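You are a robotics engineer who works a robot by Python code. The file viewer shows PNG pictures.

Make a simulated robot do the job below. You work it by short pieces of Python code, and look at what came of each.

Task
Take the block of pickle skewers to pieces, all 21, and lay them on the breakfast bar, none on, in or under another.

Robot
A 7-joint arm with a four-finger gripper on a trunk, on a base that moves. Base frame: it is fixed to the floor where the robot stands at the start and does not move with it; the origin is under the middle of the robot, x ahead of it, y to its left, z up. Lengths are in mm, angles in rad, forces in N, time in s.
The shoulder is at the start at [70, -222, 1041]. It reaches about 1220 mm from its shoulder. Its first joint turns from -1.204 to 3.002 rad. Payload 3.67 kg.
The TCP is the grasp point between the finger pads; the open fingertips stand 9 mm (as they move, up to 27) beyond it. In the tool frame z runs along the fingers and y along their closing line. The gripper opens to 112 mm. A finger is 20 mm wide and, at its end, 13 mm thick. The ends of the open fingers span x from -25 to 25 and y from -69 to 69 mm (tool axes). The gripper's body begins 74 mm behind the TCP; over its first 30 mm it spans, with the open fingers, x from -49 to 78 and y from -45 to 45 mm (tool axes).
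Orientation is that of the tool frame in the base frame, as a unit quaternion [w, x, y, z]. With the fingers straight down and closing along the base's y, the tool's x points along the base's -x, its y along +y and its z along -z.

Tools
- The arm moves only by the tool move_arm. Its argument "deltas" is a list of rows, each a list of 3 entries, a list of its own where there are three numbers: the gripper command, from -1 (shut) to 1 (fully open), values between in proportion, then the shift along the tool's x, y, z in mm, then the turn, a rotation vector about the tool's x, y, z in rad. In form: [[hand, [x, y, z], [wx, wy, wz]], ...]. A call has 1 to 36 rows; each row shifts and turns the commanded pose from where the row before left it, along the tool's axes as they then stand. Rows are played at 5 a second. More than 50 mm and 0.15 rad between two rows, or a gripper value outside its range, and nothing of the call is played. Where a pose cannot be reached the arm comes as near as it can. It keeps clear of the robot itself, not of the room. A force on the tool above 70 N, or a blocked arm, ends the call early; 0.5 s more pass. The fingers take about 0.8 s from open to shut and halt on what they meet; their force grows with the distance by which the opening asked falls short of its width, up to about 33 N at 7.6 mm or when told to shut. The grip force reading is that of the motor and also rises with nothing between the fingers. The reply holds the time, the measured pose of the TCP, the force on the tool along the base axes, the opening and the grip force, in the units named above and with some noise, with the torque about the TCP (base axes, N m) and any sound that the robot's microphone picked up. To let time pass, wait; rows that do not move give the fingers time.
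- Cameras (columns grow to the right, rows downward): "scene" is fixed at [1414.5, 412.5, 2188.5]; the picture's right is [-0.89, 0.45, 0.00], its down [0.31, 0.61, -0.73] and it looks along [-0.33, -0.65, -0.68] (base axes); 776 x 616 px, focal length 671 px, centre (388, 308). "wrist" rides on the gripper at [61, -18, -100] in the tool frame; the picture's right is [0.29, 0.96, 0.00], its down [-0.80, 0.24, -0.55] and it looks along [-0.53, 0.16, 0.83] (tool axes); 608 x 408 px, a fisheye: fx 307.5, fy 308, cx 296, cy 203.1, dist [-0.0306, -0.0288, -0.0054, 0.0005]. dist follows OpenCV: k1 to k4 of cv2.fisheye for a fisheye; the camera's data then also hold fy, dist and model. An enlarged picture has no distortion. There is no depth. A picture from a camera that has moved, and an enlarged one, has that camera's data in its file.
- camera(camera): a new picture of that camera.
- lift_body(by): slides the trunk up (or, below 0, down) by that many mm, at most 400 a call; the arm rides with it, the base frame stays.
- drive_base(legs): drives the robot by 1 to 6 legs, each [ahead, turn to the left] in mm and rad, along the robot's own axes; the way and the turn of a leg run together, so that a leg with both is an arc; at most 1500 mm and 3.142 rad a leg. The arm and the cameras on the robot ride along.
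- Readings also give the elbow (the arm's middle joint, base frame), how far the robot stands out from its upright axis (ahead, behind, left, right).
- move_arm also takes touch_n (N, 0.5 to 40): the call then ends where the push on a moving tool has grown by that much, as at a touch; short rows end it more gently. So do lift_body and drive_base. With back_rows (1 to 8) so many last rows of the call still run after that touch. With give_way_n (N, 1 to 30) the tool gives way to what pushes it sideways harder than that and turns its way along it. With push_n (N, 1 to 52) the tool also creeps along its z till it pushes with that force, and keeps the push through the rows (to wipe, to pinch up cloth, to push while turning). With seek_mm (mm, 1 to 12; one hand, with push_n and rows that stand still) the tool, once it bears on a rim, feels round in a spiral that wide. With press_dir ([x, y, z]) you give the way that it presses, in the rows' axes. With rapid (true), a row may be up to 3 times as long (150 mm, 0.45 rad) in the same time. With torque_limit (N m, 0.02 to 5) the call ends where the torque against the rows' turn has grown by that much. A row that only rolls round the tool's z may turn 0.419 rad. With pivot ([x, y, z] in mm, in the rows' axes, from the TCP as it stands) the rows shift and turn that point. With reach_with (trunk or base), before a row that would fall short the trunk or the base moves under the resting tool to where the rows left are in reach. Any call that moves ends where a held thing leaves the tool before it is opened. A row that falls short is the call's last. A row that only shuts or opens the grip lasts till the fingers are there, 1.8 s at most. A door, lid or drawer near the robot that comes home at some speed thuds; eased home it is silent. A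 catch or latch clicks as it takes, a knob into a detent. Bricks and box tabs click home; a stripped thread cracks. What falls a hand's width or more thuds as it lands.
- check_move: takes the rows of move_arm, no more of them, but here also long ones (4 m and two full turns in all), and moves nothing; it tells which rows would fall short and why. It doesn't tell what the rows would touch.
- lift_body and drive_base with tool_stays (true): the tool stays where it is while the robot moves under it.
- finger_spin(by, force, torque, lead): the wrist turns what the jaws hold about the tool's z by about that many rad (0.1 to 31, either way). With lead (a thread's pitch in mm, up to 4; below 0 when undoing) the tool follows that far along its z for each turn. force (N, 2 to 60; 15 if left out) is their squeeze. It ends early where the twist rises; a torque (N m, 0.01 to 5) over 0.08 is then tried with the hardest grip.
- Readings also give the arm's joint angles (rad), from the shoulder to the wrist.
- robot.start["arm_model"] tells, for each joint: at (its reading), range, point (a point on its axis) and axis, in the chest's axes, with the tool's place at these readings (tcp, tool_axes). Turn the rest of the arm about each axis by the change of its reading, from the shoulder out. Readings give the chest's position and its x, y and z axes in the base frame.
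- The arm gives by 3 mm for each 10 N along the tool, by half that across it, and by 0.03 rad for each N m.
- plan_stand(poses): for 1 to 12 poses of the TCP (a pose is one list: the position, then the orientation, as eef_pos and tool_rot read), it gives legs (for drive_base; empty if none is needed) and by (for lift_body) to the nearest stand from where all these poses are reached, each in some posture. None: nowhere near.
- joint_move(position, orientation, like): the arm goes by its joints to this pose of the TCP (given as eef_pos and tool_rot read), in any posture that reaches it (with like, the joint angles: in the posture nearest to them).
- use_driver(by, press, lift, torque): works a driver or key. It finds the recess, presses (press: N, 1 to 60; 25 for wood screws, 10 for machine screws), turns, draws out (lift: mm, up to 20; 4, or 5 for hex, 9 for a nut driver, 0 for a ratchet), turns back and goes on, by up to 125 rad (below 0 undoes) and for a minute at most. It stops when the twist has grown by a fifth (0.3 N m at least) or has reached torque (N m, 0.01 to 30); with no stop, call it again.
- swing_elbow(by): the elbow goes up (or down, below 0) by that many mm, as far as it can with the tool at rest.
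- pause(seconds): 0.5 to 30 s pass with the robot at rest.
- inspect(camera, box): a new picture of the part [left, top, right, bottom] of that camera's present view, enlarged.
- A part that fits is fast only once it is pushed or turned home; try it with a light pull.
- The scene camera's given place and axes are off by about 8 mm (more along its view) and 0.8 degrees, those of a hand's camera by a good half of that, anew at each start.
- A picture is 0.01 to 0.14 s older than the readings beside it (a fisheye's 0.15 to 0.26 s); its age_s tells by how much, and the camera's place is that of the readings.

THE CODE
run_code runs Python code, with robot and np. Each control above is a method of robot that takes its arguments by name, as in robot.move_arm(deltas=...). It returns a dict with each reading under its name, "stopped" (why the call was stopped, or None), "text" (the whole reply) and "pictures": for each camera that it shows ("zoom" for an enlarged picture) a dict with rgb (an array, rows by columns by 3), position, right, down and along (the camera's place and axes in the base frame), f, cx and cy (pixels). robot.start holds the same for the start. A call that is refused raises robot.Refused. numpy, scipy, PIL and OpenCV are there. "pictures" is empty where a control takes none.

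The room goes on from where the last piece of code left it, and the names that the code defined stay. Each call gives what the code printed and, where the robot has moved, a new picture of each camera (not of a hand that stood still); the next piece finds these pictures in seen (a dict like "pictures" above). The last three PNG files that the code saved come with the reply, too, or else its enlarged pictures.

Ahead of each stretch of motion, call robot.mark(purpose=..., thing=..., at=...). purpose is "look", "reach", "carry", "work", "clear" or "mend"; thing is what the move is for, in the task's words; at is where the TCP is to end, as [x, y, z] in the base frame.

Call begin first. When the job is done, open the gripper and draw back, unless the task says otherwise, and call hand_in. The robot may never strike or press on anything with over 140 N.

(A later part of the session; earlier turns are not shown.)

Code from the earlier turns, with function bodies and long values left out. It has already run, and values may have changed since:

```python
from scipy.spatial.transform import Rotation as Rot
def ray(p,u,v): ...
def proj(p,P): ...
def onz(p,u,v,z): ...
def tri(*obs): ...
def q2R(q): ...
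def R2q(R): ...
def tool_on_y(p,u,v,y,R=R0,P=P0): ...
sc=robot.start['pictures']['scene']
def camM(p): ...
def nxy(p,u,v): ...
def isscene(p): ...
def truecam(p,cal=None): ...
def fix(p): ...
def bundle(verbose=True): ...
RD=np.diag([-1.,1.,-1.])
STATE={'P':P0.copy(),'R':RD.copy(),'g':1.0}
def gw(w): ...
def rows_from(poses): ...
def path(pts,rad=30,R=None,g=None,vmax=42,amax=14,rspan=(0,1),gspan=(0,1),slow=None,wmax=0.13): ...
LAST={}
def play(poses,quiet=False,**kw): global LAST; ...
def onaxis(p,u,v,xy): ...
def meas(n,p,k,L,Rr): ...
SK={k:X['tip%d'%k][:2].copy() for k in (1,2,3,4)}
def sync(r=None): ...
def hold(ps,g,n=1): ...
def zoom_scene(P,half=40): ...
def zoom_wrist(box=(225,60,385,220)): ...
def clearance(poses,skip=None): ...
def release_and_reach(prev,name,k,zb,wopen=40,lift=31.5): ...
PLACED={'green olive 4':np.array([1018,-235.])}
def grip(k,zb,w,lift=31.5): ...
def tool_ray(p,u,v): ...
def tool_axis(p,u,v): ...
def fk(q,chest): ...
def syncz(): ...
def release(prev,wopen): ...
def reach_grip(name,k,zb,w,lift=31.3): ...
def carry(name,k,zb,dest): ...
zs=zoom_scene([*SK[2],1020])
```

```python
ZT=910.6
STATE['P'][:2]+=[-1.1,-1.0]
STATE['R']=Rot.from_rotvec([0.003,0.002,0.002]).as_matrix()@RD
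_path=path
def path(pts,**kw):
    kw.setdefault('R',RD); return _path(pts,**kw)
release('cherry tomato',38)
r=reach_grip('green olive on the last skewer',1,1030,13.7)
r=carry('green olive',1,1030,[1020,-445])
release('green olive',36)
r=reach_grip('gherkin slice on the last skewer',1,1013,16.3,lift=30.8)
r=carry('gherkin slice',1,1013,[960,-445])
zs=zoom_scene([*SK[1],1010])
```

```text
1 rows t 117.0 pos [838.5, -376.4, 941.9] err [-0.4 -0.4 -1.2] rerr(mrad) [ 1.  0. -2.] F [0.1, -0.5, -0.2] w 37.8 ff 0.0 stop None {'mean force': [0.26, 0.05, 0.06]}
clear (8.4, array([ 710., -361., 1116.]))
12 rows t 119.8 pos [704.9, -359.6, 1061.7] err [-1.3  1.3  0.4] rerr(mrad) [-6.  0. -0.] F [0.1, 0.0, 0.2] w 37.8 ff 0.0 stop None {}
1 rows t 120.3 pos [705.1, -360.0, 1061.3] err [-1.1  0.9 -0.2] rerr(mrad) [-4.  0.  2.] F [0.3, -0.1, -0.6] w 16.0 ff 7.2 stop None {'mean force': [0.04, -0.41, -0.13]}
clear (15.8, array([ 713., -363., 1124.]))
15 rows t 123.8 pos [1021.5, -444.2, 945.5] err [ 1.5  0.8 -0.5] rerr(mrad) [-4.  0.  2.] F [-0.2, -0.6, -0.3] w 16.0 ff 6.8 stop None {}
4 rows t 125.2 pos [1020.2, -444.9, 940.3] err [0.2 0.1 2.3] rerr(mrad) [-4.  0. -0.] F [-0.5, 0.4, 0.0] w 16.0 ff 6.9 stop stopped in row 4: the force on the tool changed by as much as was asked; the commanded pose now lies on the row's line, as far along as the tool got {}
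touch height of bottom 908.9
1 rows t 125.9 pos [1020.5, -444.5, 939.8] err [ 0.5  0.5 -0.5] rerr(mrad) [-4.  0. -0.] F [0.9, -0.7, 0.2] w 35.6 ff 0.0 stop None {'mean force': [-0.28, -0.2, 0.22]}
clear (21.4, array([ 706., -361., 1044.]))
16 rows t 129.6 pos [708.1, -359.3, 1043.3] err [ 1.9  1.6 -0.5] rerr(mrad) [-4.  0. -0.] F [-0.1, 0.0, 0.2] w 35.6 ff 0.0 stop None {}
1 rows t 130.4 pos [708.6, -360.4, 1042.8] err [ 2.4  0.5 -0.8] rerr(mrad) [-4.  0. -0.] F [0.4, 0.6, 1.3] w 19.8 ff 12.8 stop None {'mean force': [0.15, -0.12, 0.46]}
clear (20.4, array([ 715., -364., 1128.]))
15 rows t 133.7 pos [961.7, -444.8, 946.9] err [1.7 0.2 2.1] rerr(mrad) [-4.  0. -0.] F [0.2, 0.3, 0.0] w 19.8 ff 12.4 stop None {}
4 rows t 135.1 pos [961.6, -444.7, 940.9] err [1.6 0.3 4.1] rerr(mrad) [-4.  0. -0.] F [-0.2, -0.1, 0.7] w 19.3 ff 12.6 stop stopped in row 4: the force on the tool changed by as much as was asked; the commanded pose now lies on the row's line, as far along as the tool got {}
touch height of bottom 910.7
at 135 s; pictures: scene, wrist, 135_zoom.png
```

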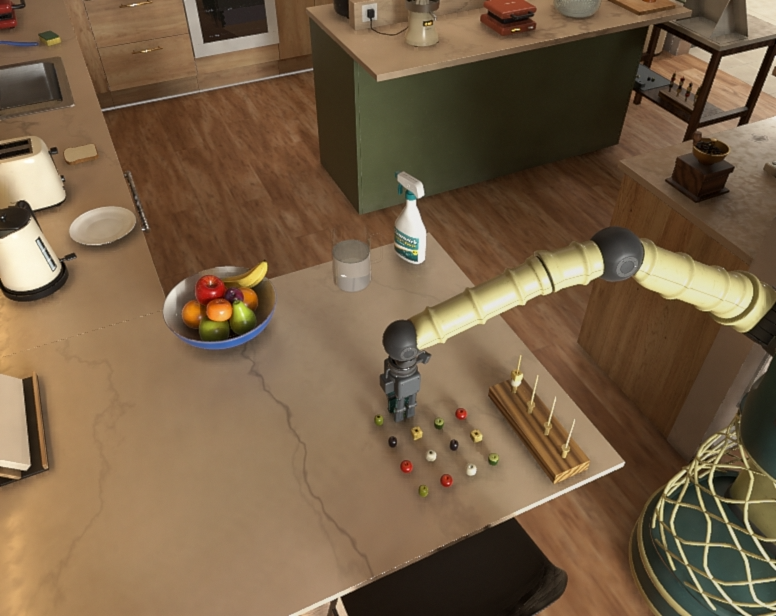

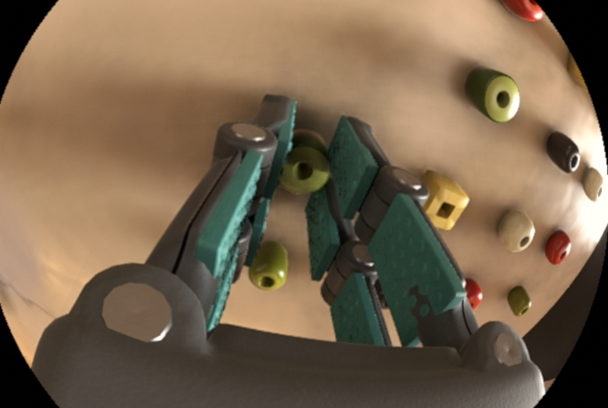

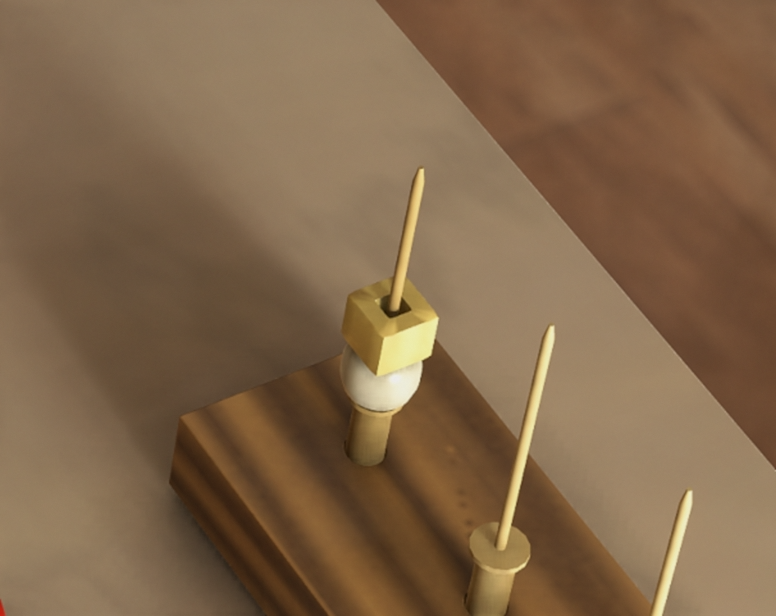

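```python
ZT=910.0
STATE['P'][:2]+=[1.3,0.5]
STATE['R']=Rot.from_rotvec([-0.002,0,0]).as_matrix()@RD
release('gherkin slice',36)
r=reach_grip('cheese cube on the last skewer',1,995.2,17)
r=carry('cheese cube',1,995.2,[900,-445])
release('cheese cube',37)
r=reach_grip('pearl onion on the last skewer',1,973.8,17.3)
r=carry('pearl onion',1,973.8,[840,-445])
zs=robot.inspect(camera='scene', box=[470,340,630,500])['pictures']['zoom']
print(LAST['text'])
```

```text
1 rows t 135.6 pos [961.1, -444.6, 940.4] err [-0.2 -0.1 -0.5] rerr(mrad) [ 0. -0. -2.] F [0.3, 0.1, 0.3] w 35.7 ff 0.0 stop None {'mean force': [-0.31, -0.09, -0.41]}
clear (13.5, array([ 712., -363., 1122.]))
16 rows t 139.3 pos [706.9, -358.9, 1025.6] err [ 0.7  2.  -0.9] rerr(mrad) [-2. -0. -2.] F [-0.6, -0.7, 0.2] w 35.7 ff 0.1 stop None {}
1 rows t 139.8 pos [707.0, -359.3, 1025.4] err [ 0.8  1.6 -0.6] rerr(mrad) [-2. -0. -2.] F [0.3, -0.5, -0.3] w 19.8 ff 7.0 stop None {'mean force': [0.0, 0.11, 0.08]}
clear (15.1, array([ 711., -363., 1123.]))
15 rows t 143.3 pos [899.0, -443.6, 944.5] err [-1.   1.4 -0. ] rerr(mrad) [-2.  0. -2.] F [0.0, 0.5, -0.3] w 19.8 ff 6.8 stop None {}
4 rows t 144.6 pos [900.1, -443.9, 939.7] err [0.1 1.1 3.2] rerr(mrad) [-2.  0. -2.] F [-0.1, -0.3, 0.3] w 19.8 ff 6.8 stop stopped in row 4: the force on the tool changed by as much as was asked; the commanded pose now lies on the row's line, as far along as the tool got {}
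touch height of bottom 909.2
1 rows t 145.1 pos [897.8, -443.8, 938.8] err [-2.2  1.2 -0.9] rerr(mrad) [-2.  0. -2.] F [0.2, -0.6, -0.1] w 37.1 ff 0.0 stop None {'mean force': [-0.35, 0.13, -0.02]}
clear (16.9, array([ 706., -361., 1005.]))
15 rows t 148.7 pos [706.1, -359.4, 1006.9] err [-0.1  1.5  1.8] rerr(mrad) [-2.  0. -2.] F [-0.1, -0.2, 0.3] w 37.1 ff 0.0 stop None {}
1 rows t 149.2 pos [706.3, -359.9, 1006.7] err [0.1 1.  0.7] rerr(mrad) [-2.  0. -2.] F [0.0, 1.3, 0.2] w 19.9 ff 7.4 stop None {'mean force': [-0.18, 0.1, 0.37]}
clear (17.4, array([ 713., -365., 1125.]))
14 rows t 152.5 pos [840.0, -444.7, 945.5] err [ 0.   0.3 -1.1] rerr(mrad) [-0. -0. -2.] F [-0.2, 0.3, 1.0] w 19.9 ff 9.3 stop None {}
4 rows t 153.7 pos [838.0, -445.2, 942.6] err [-2.  -0.2  4. ] rerr(mrad) [-0. -0. -2.] F [-0.1, 0.2, 1.2] w 19.9 ff 9.4 stop stopped in row 4: the force on the tool changed by as much as was asked; the commanded pose now lies on the row's line, as far along as the tool got {}
touch height of bottom 910.0
time_s: 153.7
eef_pos: [838.0, -445.2, 942.6]
tool_rot: [0.0, 0.001, 1.0, 0.0]
contact_force: [-0.1, 0.2, 1.2]
wrist_torque: [0.02, 0.01, -0.02]
grip_width: 19.9
finger_force: 9.4
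joint angles: [2.429, 0.278, -0.101, 1.408, -0.169, -0.995, -0.168]
elbow: [426.9, -367.2, 1392.2]
joints allow a turn about the tool's z of: [3.84, -3.316]
trunk travel left (down, up): [-489.0, 351.0]
robot x, y, heading: [1.2, -0.7, 0.006]
stands out: [898.0, 280.0, 300.0, 496.0]
chest position: [0.6, -0.9, 1041.3]
chest axes: [[1.0, 0.0, -0.0001], [0.0, 1.0, 0.0004], [0.0001, -0.0004, 1.0]]
stopped in row 4: the force on the tool changed by as much as was asked; the commanded pose now lies on the row's line, as far along as the tool got
at 154 s; pictures: scene, wrist, 147_zoom.png
```

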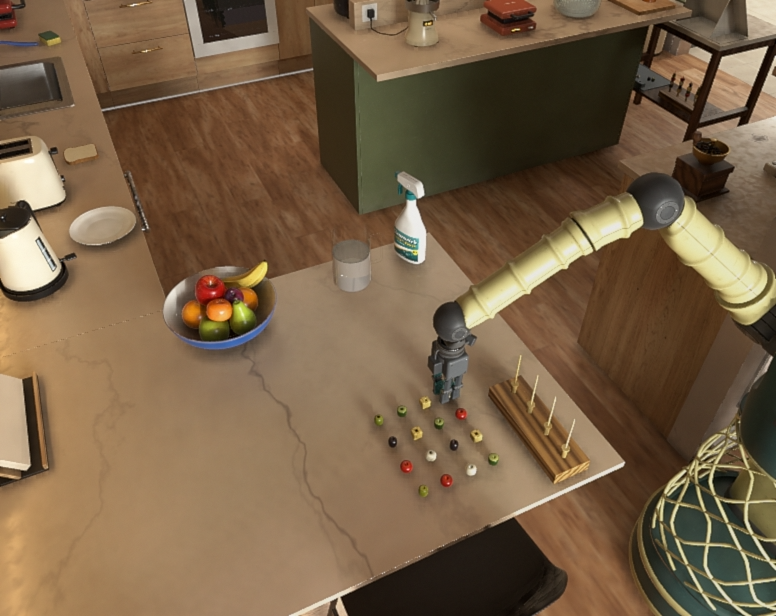

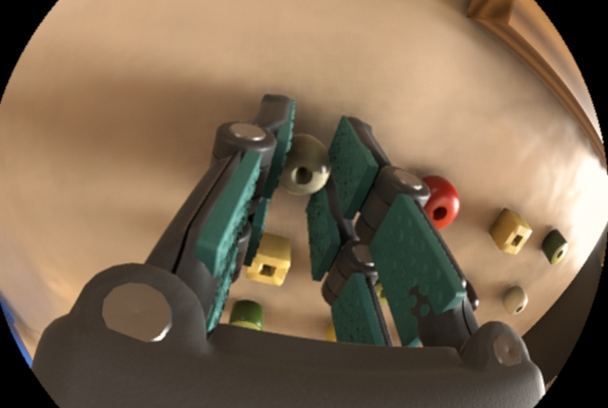

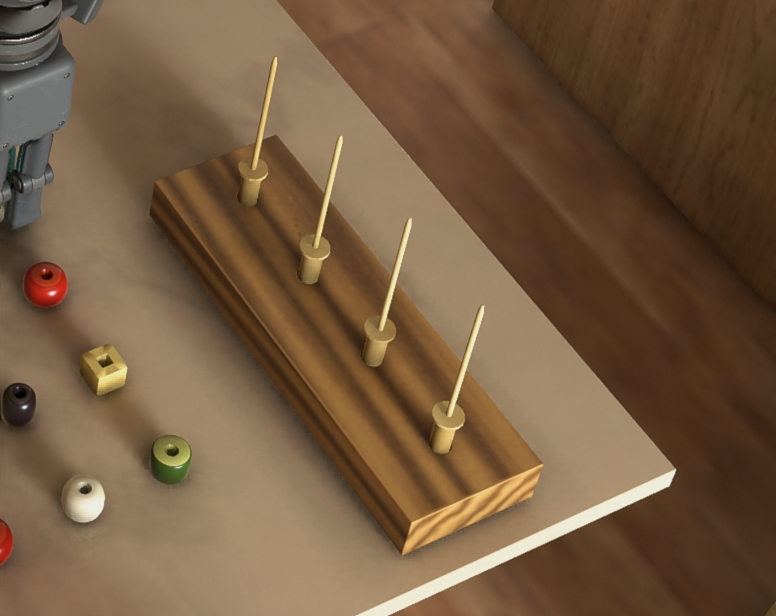

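```python
path=_path
RV=np.array([[0,1,0],[1,0,0],[0,0,-1.]]).T
def Rt(deg): return Rot.from_rotvec([np.radians(deg),0,0]).as_matrix()@RV
RG=Rt(87); print(RG.round(2).tolist())
STAND={1,2,3,4}; LAID=[]
def world_pts(skip=None):
    pts=[]
    for k in STAND:
        if k==skip: pts+=[[*SK[k],z,9] for z in (950,960,966)]
        else: pts+=[[*SK[k],z,9 if z<972 else 2] for z in np.arange(946,1076,4)]
    pts+=[[x,y,945,0] for x in np.arange(660,762,10) for y in np.arange(-400,-120,10)]
    pts+=[[*p,922,15] for p in PLACED.values()]
    for x,y in LAID: pts+=[[x,y+d,919,9] for d in np.arange(-115,50,8)]
    return np.array(pts,float)
def clear2(poses,skip=None,start=None):
    pts=world_pts(skip); best=(1e9,); prev=start or (STATE['P'],STATE['R']); low=1e9
    for n,(P,R,g) in enumerate(poses):
        w=(g+1)*28
        boxes=[([-25,-w-13,-10],[25,w+13,27]),([-27,-w-22,-40],[27,w+22,-10]),([-27,-45,-74],[27,45,-40]),([-52,-48,-104],[85,48,-74]),([-55,-55,-160],[105,55,-104]),([-62,-62,-285],[62,62,-160])]
        rv=Rot.from_matrix(prev[1].T@R).as_rotvec()
        for t in (0.33,0.67,1):
            Pi=prev[0]+(P-prev[0])*t; Ri=prev[1]@Rot.from_rotvec(rv*t).as_matrix(); L=(pts[:,:3]-Pi)@Ri
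            m=~((np.abs(L[:,1])<5)&(pts[:,2]<925)&(Ri[2,2]<-0.99))
            for b,(lo,hi) in enumerate(boxes):
                d=np.linalg.norm(np.maximum(0,np.maximum(lo-L,L-hi)),axis=1)-pts[:,3]; d[~m]=1e9
                if d.min()<best[0]: best=(round(float(d.min()),1),n,b,pts[d.argmin()].round())
        prev=(P,R)
    return best
ZS=17.0; HG=1028
def gpose(k): return np.array([*SK[k],HG])-RG[:,2]*ZS
P=STATE['P'].copy(); G=gpose(1)
ps=path([[P[0],P[1],1040],[G[0],G[1]-115,G[2]+8],G],rad=[55,60],R=RG,rspan=(0.12,0.82),slow=lambda p:8+0.45*np.linalg.norm(p-G))
print(len(ps),clear2(ps,1),clear2(ps[:-4]))
print(robot.check_move(deltas=rows_from(ps))['text'])
for k in (2,3,4):
    print(robot.check_move(deltas=rows_from([ps[5],ps[12],ps[-1],(gpose(k),RG,-1),(gpose(k)+[0,0,60],RG,-1),(np.array([960,-590,940.]),RV,-1)]))['text'])
```

```text
[[0.0, 1.0, 0.0], [0.05, 0.0, 1.0], [1.0, 0.0, -0.05]]
23 (27.9, 22, 0, array([ 706., -361.,  966.,    9.])) (32.2, 0, 0, array([ 839., -376.,  922.,   15.]))
every row is in reach
every row is in reach
every row is in reach
every row is in reach
at 154 s; pictures: scene, wrist
```

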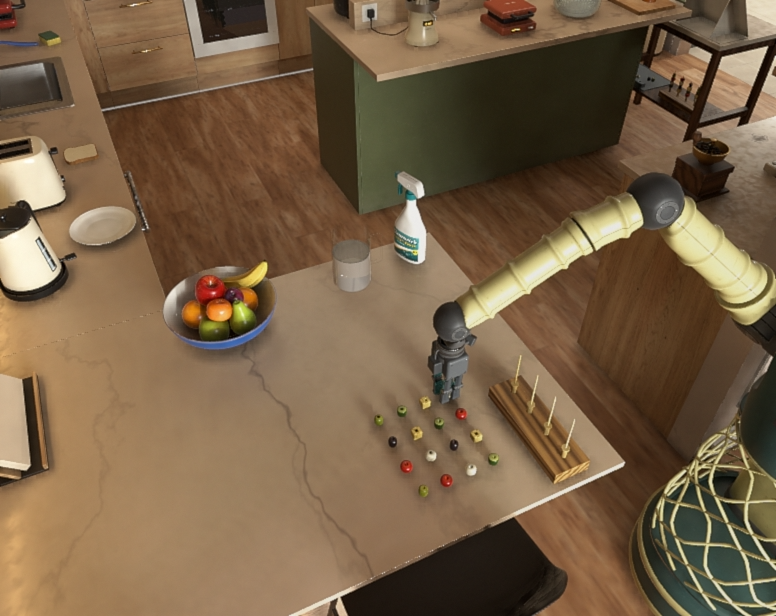

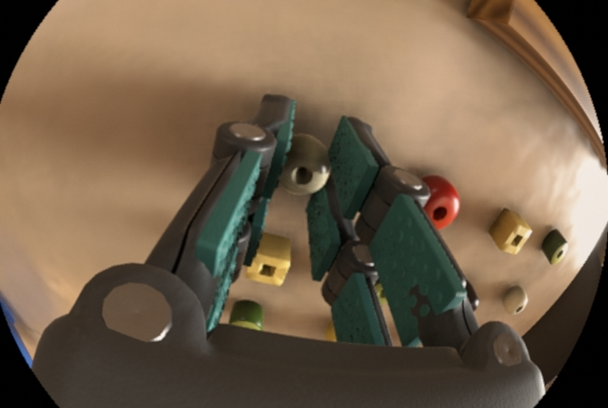

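```python
fc=onz(fix(sc),578,342,0); print('other counter corner',fc,onaxis(sc,620,162,fc), onz(fix(sc),668,440,0))
assert fc[1]<-1000 or fc[0]<0
STATE['P'][:2]+=[-0.4,0.8]
release('pearl onion',37)
P=STATE['P'].copy(); G=gpose(1)
robot.mark(purpose='reach',thing='end skewer in the block',at=[float(v) for v in G])
ps=path([[P[0],P[1],1040],[G[0],G[1]-115,G[2]+8],G],rad=[55,60],R=RG,rspan=(0.12,0.82),g=gw(28),gspan=(0.3,0.6),slow=lambda p:8+0.45*np.linalg.norm(p-G))
r=play(ps); print(r['text'])
zw=zoom_wrist((215,30,405,290)); zs=zoom_scene([*SK[1],1010],36)
```

```text
other counter corner [ -256.3 -1060.2     0. ] [ -239.8 -1078.5   918.6] [-237.2 -477.6    0. ]
1 rows t 154.3 pos [839.0, -443.1, 941.0] err [-0.6  1.1 -1.6] rerr(mrad) [ 0.  2. -2.] F [0.5, -0.3, 0.2] w 36.4 ff 0.1 stop None {'mean force': [0.1, 0.27, 0.48]}
23 rows t 159.5 pos [707.1, -377.2, 1029.0] err [0.9 0.7 0.1] rerr(mrad) [ 1.3 -3.1 -4.9] F [0.4, 0.5, -1.0] w 27.1 ff 0.1 stop None {}
time_s: 159.5
eef_pos: [707.1, -377.2, 1029.0]
tool_rot: [-0.485, 0.513, 0.512, 0.489]
contact_force: [0.4, 0.5, -1.0]
wrist_torque: [-0.01, -0.01, -0.02]
grip_width: 27.1
finger_force: 0.1
joint angles: [2.51, 0.639, -0.152, 1.635, 0.885, -1.616, 0.791]
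elbow: [343.9, -536.0, 1353.2]
joints allow a turn about the tool's z of: [2.443, -4.363]
trunk travel left (down, up): [-489.0, 351.0]
robot x, y, heading: [1.2, -0.7, 0.006]
stands out: [761.0, 280.0, 300.0, 649.0]
chest position: [0.6, -1.2, 1041.1]
chest axes: [[1.0, 0.0, -0.0002], [0.0, 1.0, 0.0007], [0.0002, -0.0007, 1.0]]
at 160 s; pictures: scene, wrist, 156_zoom.png, 157_zoom.png
```

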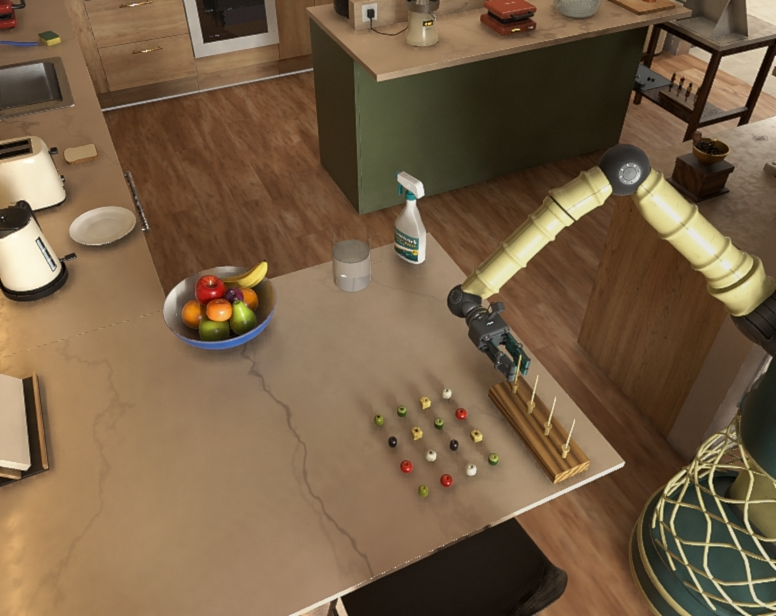

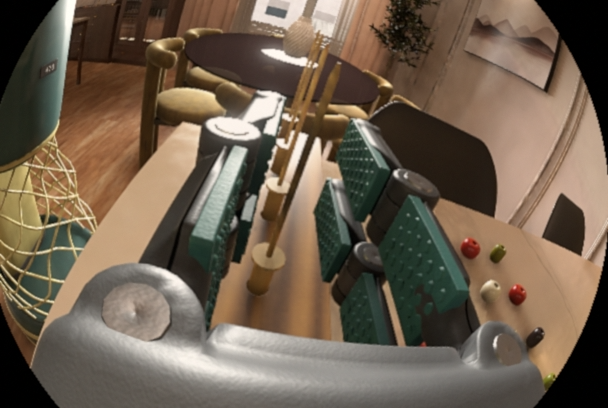

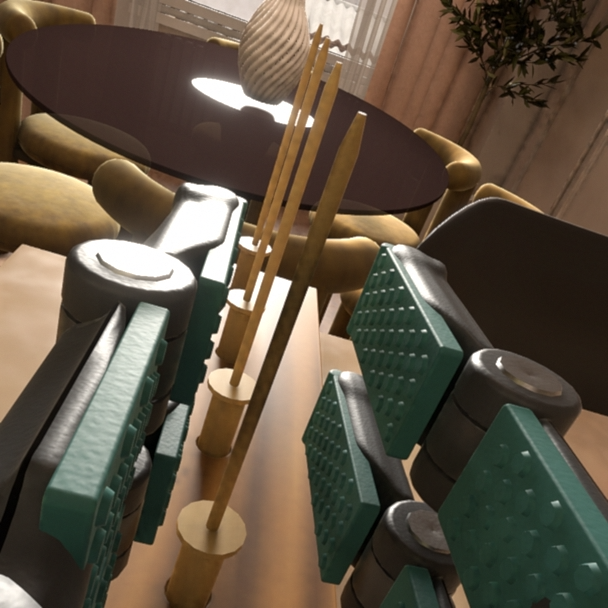

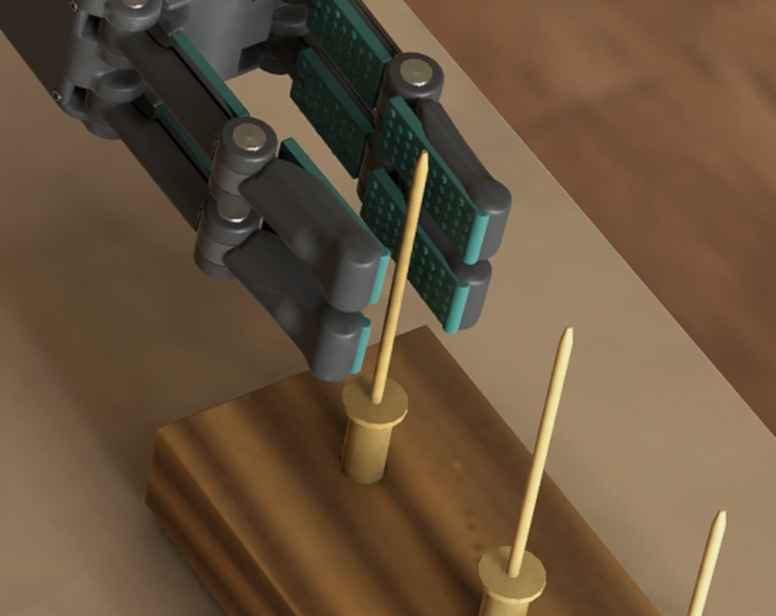

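```python
Rn=q2R(LAST['tool_rot']);Pn=np.array(LAST['eef_pos'])
for n,a,b in [('tip',(362,113),(424,152)),('collar',(211,528),(376,400)),('tip2',(338,63),(570,328)),('collar2',(233,385),(513,573))]:
    Xw,e=tri((fix(zw),*a),(fix(zs),*b)); print(n,Xw,e,'tool',Rn.T@(Xw-Pn))
for uv in [(478,214),(466,262),(459,286),(446,333)]:
    print(tool_on_y(fix(zs),*uv,-14,Rn,Pn))
```

```text
tip [ 705.7 -360.7 1074. ] [0.7, 0.7] tool [45.8 -1.3 14.2]
collar [ 705.7 -361.1  972.1] [0.3, 0.3] tool [-56.   -1.7  19. ]
tip2 [ 707.1 -293.8 1073.2] [0.5, 0.5] tool [48.4 -0.3 81. ]
collar2 [ 707.3 -294.4  972.2] [0.2, 0.2] tool [-52.5  -0.3  85.6]
[ 25.7 -14.   25.7]
[  5.7 -14.   25.9]
[ -4.8 -14.   25.7]
[-25.4 -14.   25.6]
at 160 s; pictures: none, as the robot has not moved
```

```python
STATE['P'][:2]+=[1.0,0.5]
ps=[(gpose(1),RG,gw(14))]
r=play(hold(ps,-1.0)); print(r['text'])
zw=zoom_wrist((215,30,405,290)); zs=zoom_scene([*SK[1],1010],36)
```

```text
2 rows t 160.2 pos [704.1, -378.5, 1029.9] err [-2.1 -0.6  1. ] rerr(mrad) [ 1.3 -3.1 -4.9] F [-0.9, 0.4, 0.1] w 3.1 ff 29.3 stop None {}
time_s: 160.2
eef_pos: [704.1, -378.5, 1029.9]
tool_rot: [-0.485, 0.513, 0.512, 0.489]
contact_force: [-0.9, 0.4, 0.1]
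wrist_torque: [0.05, -0.03, 0.01]
grip_width: 3.1
finger_force: 29.3
joint angles: [2.512, 0.641, -0.155, 1.635, 0.883, -1.616, 0.791]
elbow: [343.5, -533.9, 1355.7]
joints allow a turn about the tool's z of: [2.443, -4.363]
trunk travel left (down, up): [-489.0, 351.0]
robot x, y, heading: [1.2, -0.7, 0.006]
stands out: [760.0, 280.0, 300.0, 649.0]
chest position: [0.7, -1.2, 1041.1]
chest axes: [[1.0, 0.0001, -0.0003], [-0.0001, 1.0, 0.0007], [0.0003, -0.0007, 1.0]]
at 160 s; pictures: scene, wrist, 160_zoom.png, 161_zoom.png
```

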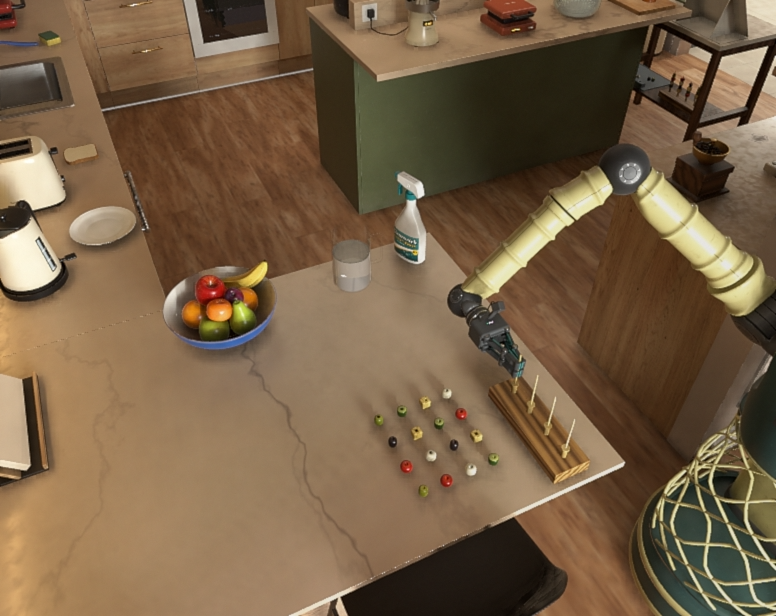

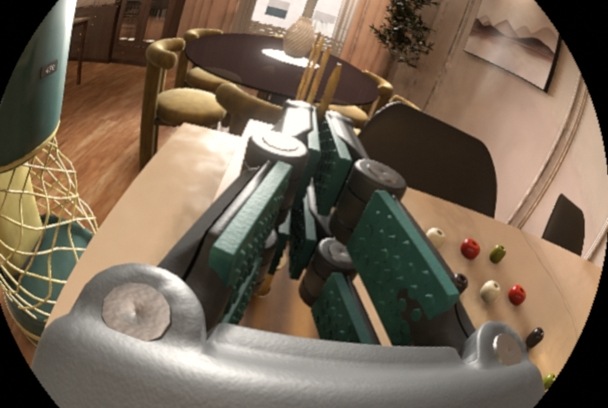

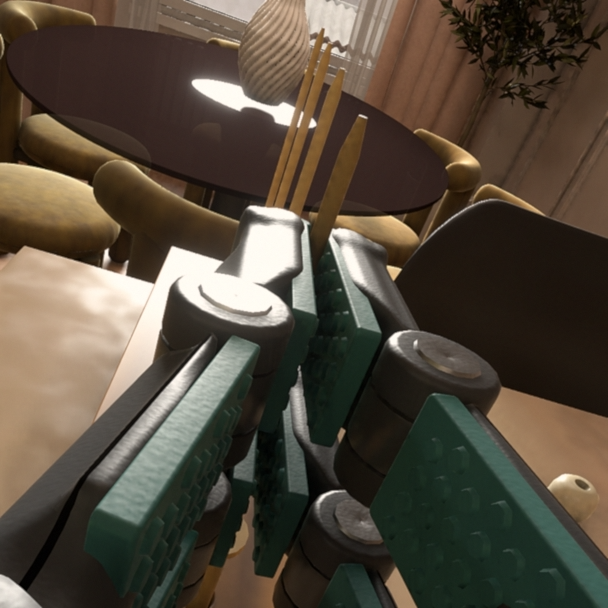

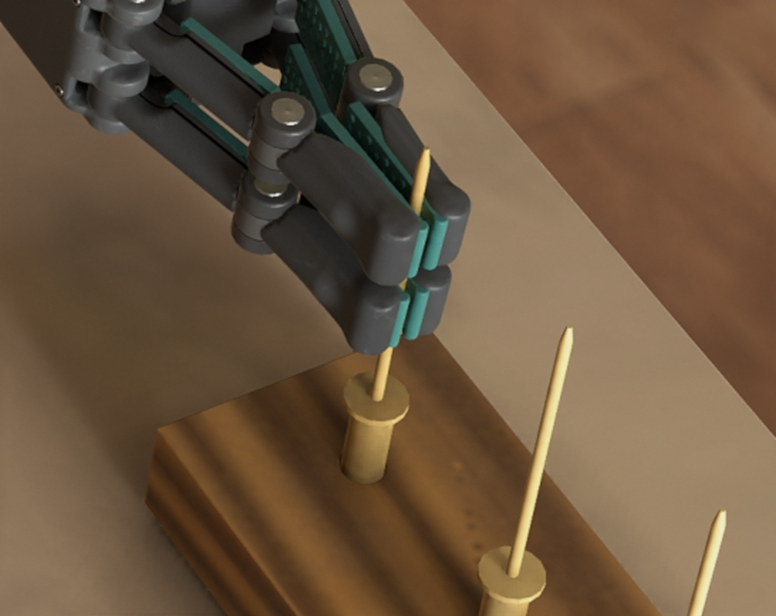

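```python
robot.mark(purpose='carry',thing='end skewer',at=[960,-590,938])
P=STATE['P'].copy()
ps=[(P+[0.6*min(i,2)/2,0,5.0*i],RG,-1.0) for i in range(1,10)]
r=play(ps,touch_n=4)
zw=zoom_wrist((215,30,405,330)); zs=zoom_scene([*SK[1],1020],36)
```

```text
9 rows t 162.4 pos [705.2, -379.1, 1073.9] err [-1.6 -1.2  0. ] rerr(mrad) [-1.6 -2.   0.1] F [-0.5, -0.1, -1.2] w 3.1 ff 29.2 stop None {}
at 162 s; pictures: scene, wrist, 164_zoom.png, 165_zoom.png
```

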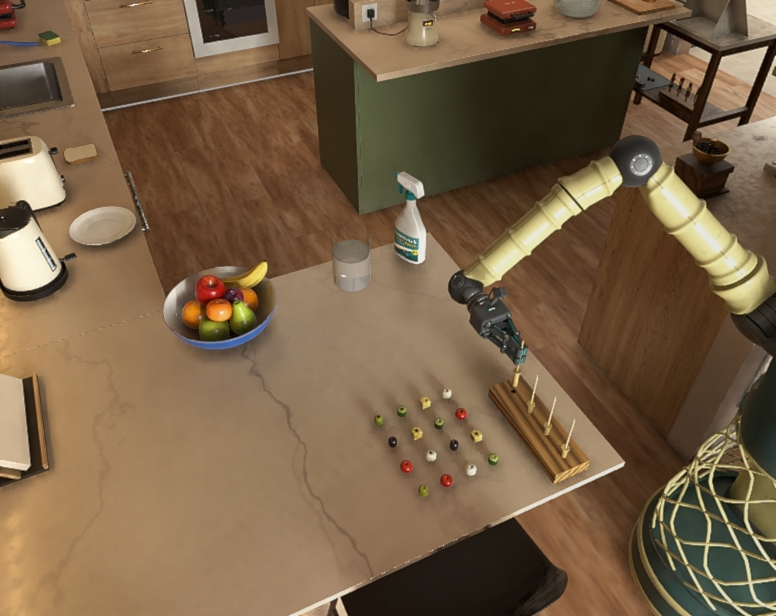

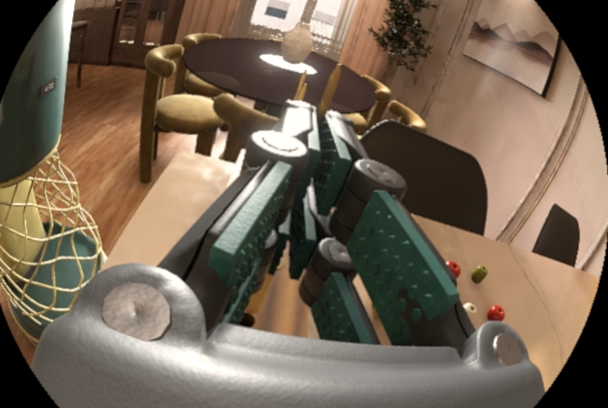

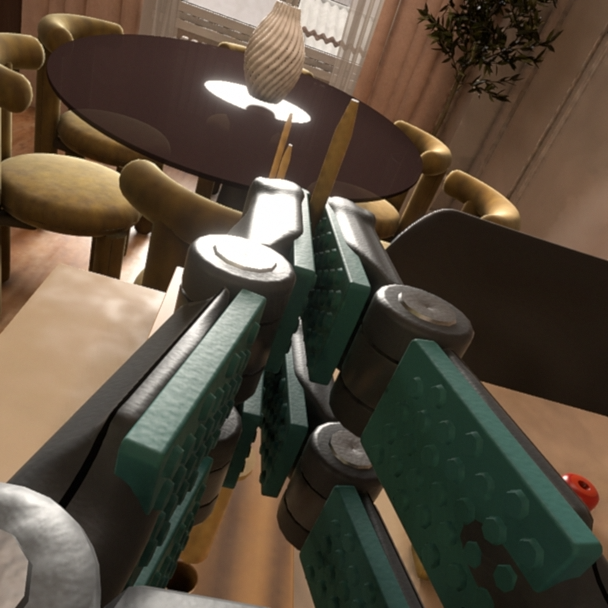

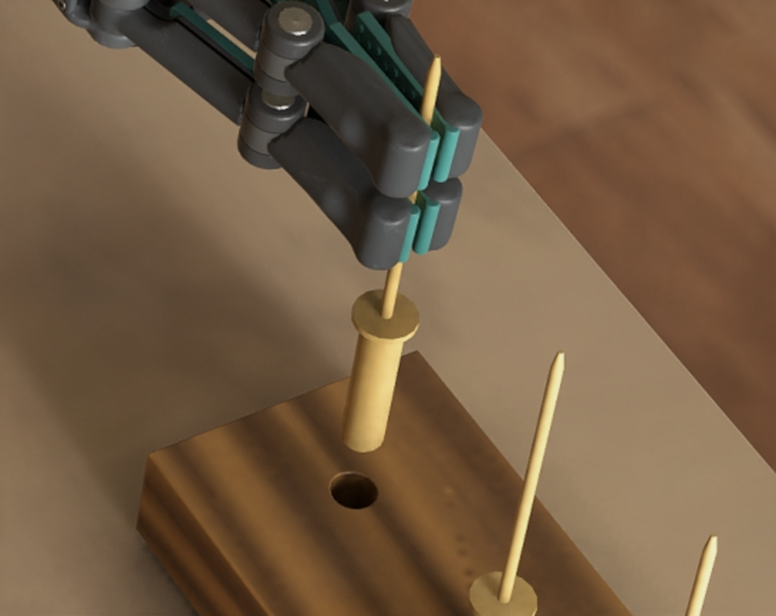

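```python
Rn=q2R(LAST['tool_rot']);Pn=np.array(LAST['eef_pos'])
Xw,e=tri((fix(zw),355,100),(fix(zs),437,56)); print('tip',Xw,e,Rn.T@(Xw-Pn))
print('bottom',onaxis(zs,363,434,Xw),'collar',onaxis(zs,386,314,Xw),'hole',onaxis(zs,354,490,SK[1]))
STAND.discard(1)
def held_clear(poses,n0=0):
    pts=world_pts(); best=1e9; low=[]
    for P,R,g in poses[n0:]:
        S=np.array([P+R@np.array([x,0,17-0.052*x]) for x in np.arange(-110,47,6)])
        best=min(best,(np.linalg.norm(S[:,None]-pts[None,:,:3],axis=2)-pts[:,3]).min()); low.append(round(S[0,2]-6-ZT))
    return round(best,1),low
D=np.array([960,-590,ZT+29+5.5]); P=STATE['P'].copy()
ps=path([[P[0]+40,-500,1085],[D[0],D[1],1010],D],rad=[70,45],R=RV,rspan=(0.02,0.88),slow=lambda p:8+0.5*np.linalg.norm(p-D))
print(len(ps),clear2(ps),held_clear(ps))
print(robot.check_move(deltas=rows_from(ps))['text'])
r=play(ps)
zw=zoom_wrist((215,30,405,330)); zs=zoom_scene([960,-620,930],36)
```

```text
tip [ 706.5 -361.6 1119.3] [0.3, 0.3] [46.3  1.4 15. ]
bottom [ 706.6 -361.7  968.3] collar [ 706.6 -361.7 1018.5] hole [ 706.4 -361.1  944.6]
18 (56.2, 0, 0, array([ 708., -295., 1074.,    2.])) (np.float64(18.6), [47, 49, 51, 52, 52, 53, 54, 55, 58, 61, 66, 71, 75, 74, 50, 27, 12, 6])
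every row is in reach
18 rows t 166.5 pos [958.5, -592.3, 946.4] err [-1.5 -2.3  1.9] rerr(mrad) [-0.  -2.8 -2.8] F [0.3, 0.1, 0.0] w 3.1 ff 29.0 stop None {}
at 166 s; pictures: scene, wrist, 169_zoom.png, 170_zoom.png
```

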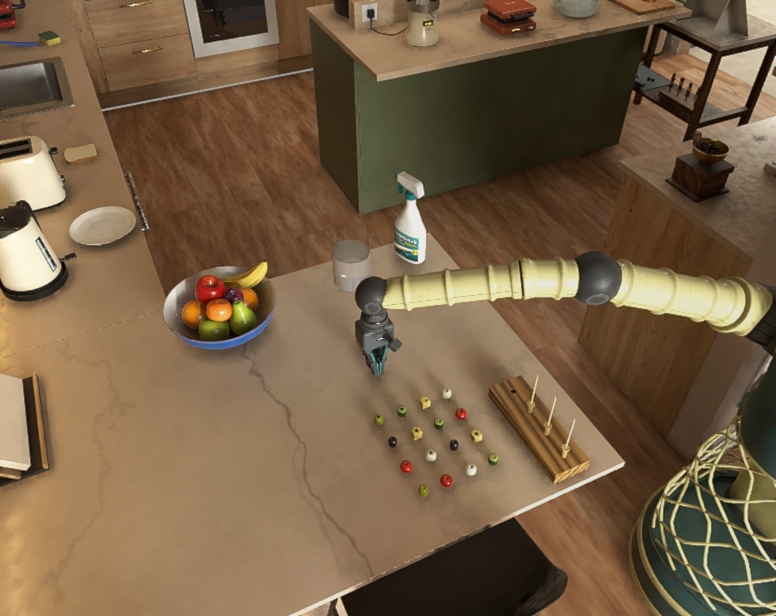

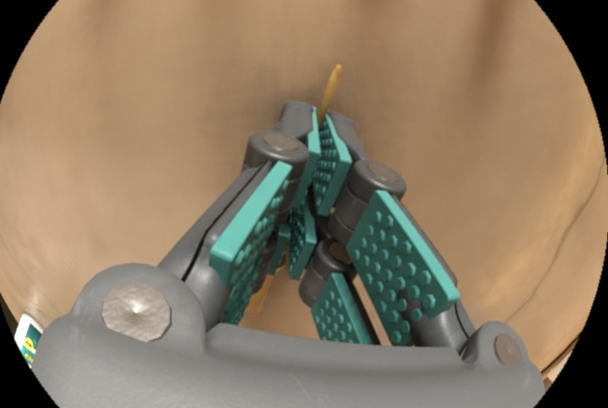

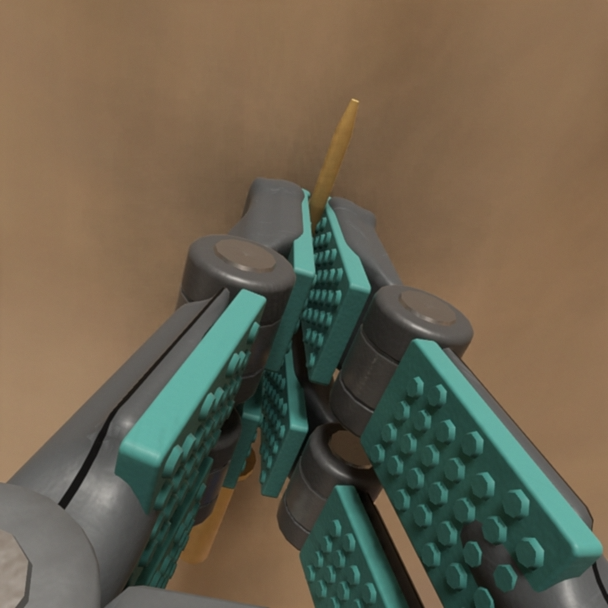

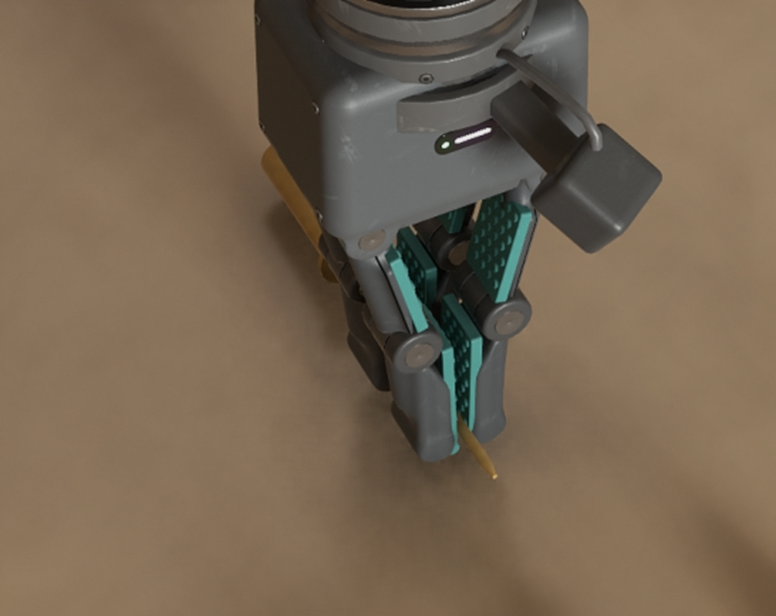

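```python
r=play([(STATE['P']+[0,0,-1.5*i],STATE['R'],STATE['g']) for i in range(1,8)],touch_n=1.8)
zw=zoom_wrist((215,30,405,330))
assert r['stopped'] and r['eef_pos'][2]<941.5
release('end skewer',16)
zw=zoom_wrist((215,30,405,330)); zs=zoom_scene([960,-620,930],36)
```

```text
7 rows t 168.1 pos [959.0, -591.0, 939.5] err [-1.  -1.   5.5] rerr(mrad) [ 2.8 -2.8 -4.2] F [0.4, -1.0, -1.0] w 3.1 ff 28.9 stop stopped in row 6: the force on the tool changed by as much as was asked; the commanded pose now lies on the row's line, as far along as the tool got {}
1 rows t 168.9 pos [959.0, -592.7, 939.7] err [-1.  -2.7  0.2] rerr(mrad) [ 1.4 -1.4 -4.2] F [0.3, -0.4, 0.0] w 15.9 ff 0.0 stop None {'mean force': [-0.21, -0.5, 0.31]}
at 169 s; pictures: scene, wrist, 173_zoom.png, 175_zoom.png, 176_zoom.png
```

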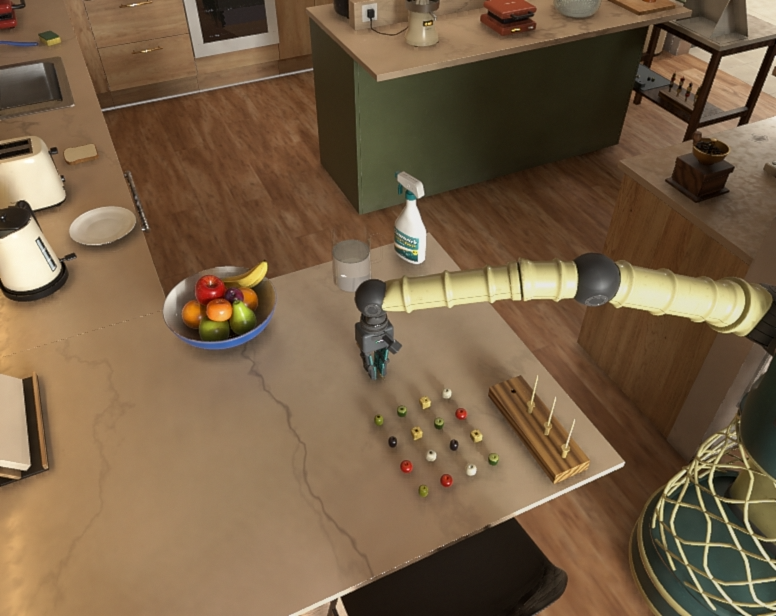

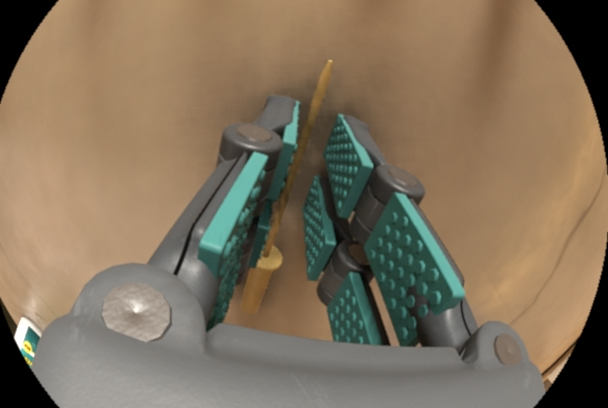

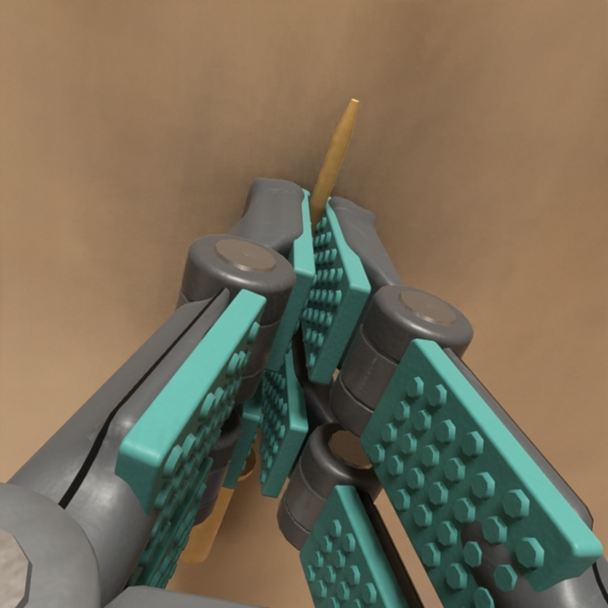

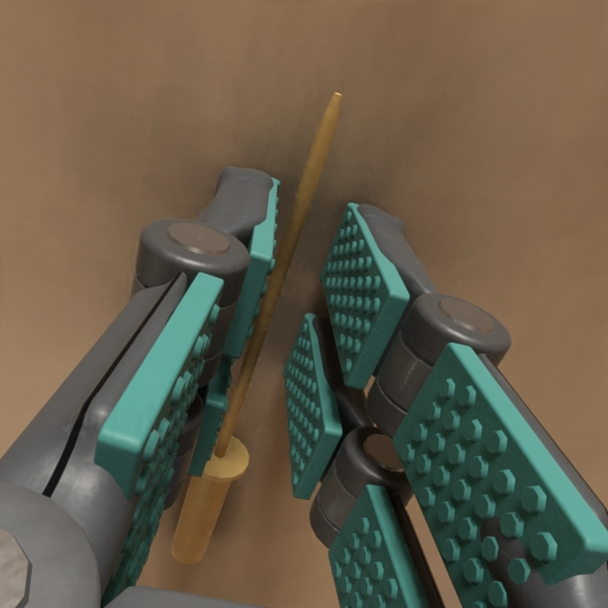

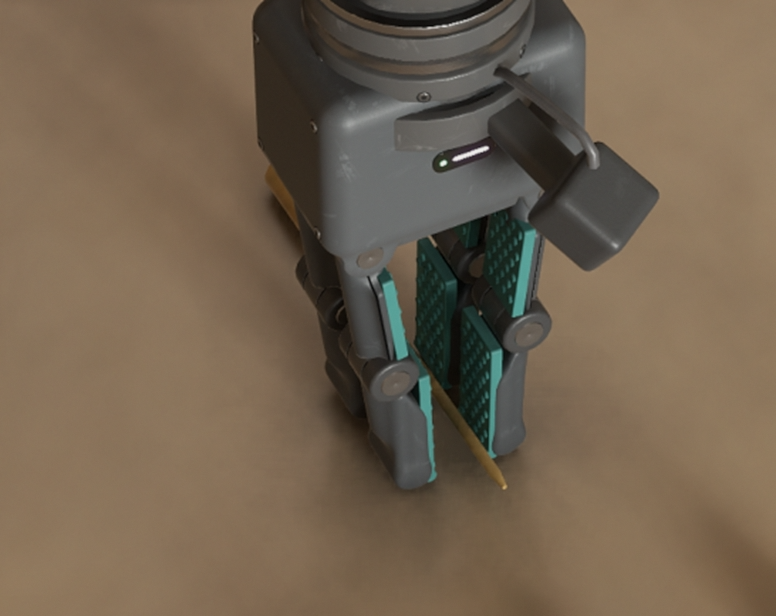

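```python
LAID.append((957,-592))
STATE['P'][:2]+=[-1.1,-1.3]
def reach_skewer(k,name):
    P=STATE['P'].copy(); G=gpose(k)
    robot.mark(purpose='reach',thing=name,at=[float(v) for v in G])
    ps=path([[P[0],P[1],1020],[G[0],G[1]-90,G[2]+8],G],rad=[50,50],R=RG,rspan=(0.08,0.86),g=gw(28),gspan=(0.01,0.15),slow=lambda p:8+0.45*np.linalg.norm(p-G))
    c=clear2(ps[3:],k,start=ps[2][:2]); print(c); assert c[0]>15
    t=robot.check_move(deltas=rows_from(ps))['text']; assert t.startswith('every'),t
    r=play(ps); assert r['stopped'] is None
    e=np.array(r['eef_pos'])-G; assert abs(e[0])<3 and abs(e[1])<2.5
    r=play(hold([],-1.0)); return r
r=reach_skewer(2,'next skewer in the block')
zw=zoom_wrist((215,30,405,330)); zs=zoom_scene([*SK[2],1010],36); zs2=zoom_scene([960,-620,930],36)
```

```text
(27.9, 15, 0, array([ 708., -295.,  966.,    9.]))
19 rows t 172.9 pos [707.3, -310.8, 1026.6] err [-0.5  0.9 -2.3] rerr(mrad) [-3.6 -1.9  2.1] F [0.5, -0.2, 1.4] w 27.7 ff 0.0 stop None {}
1 rows t 173.7 pos [707.0, -310.2, 1026.0] err [-0.8  1.5 -2.9] rerr(mrad) [-3.6 -1.9  2.1] F [0.1, 0.2, -0.5] w 3.2 ff 29.5 stop None {'mean force': [0.01, 0.23, -0.04]}
at 174 s; pictures: scene, wrist, 181_zoom.png, 182_zoom.png, 183_zoom.png
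```

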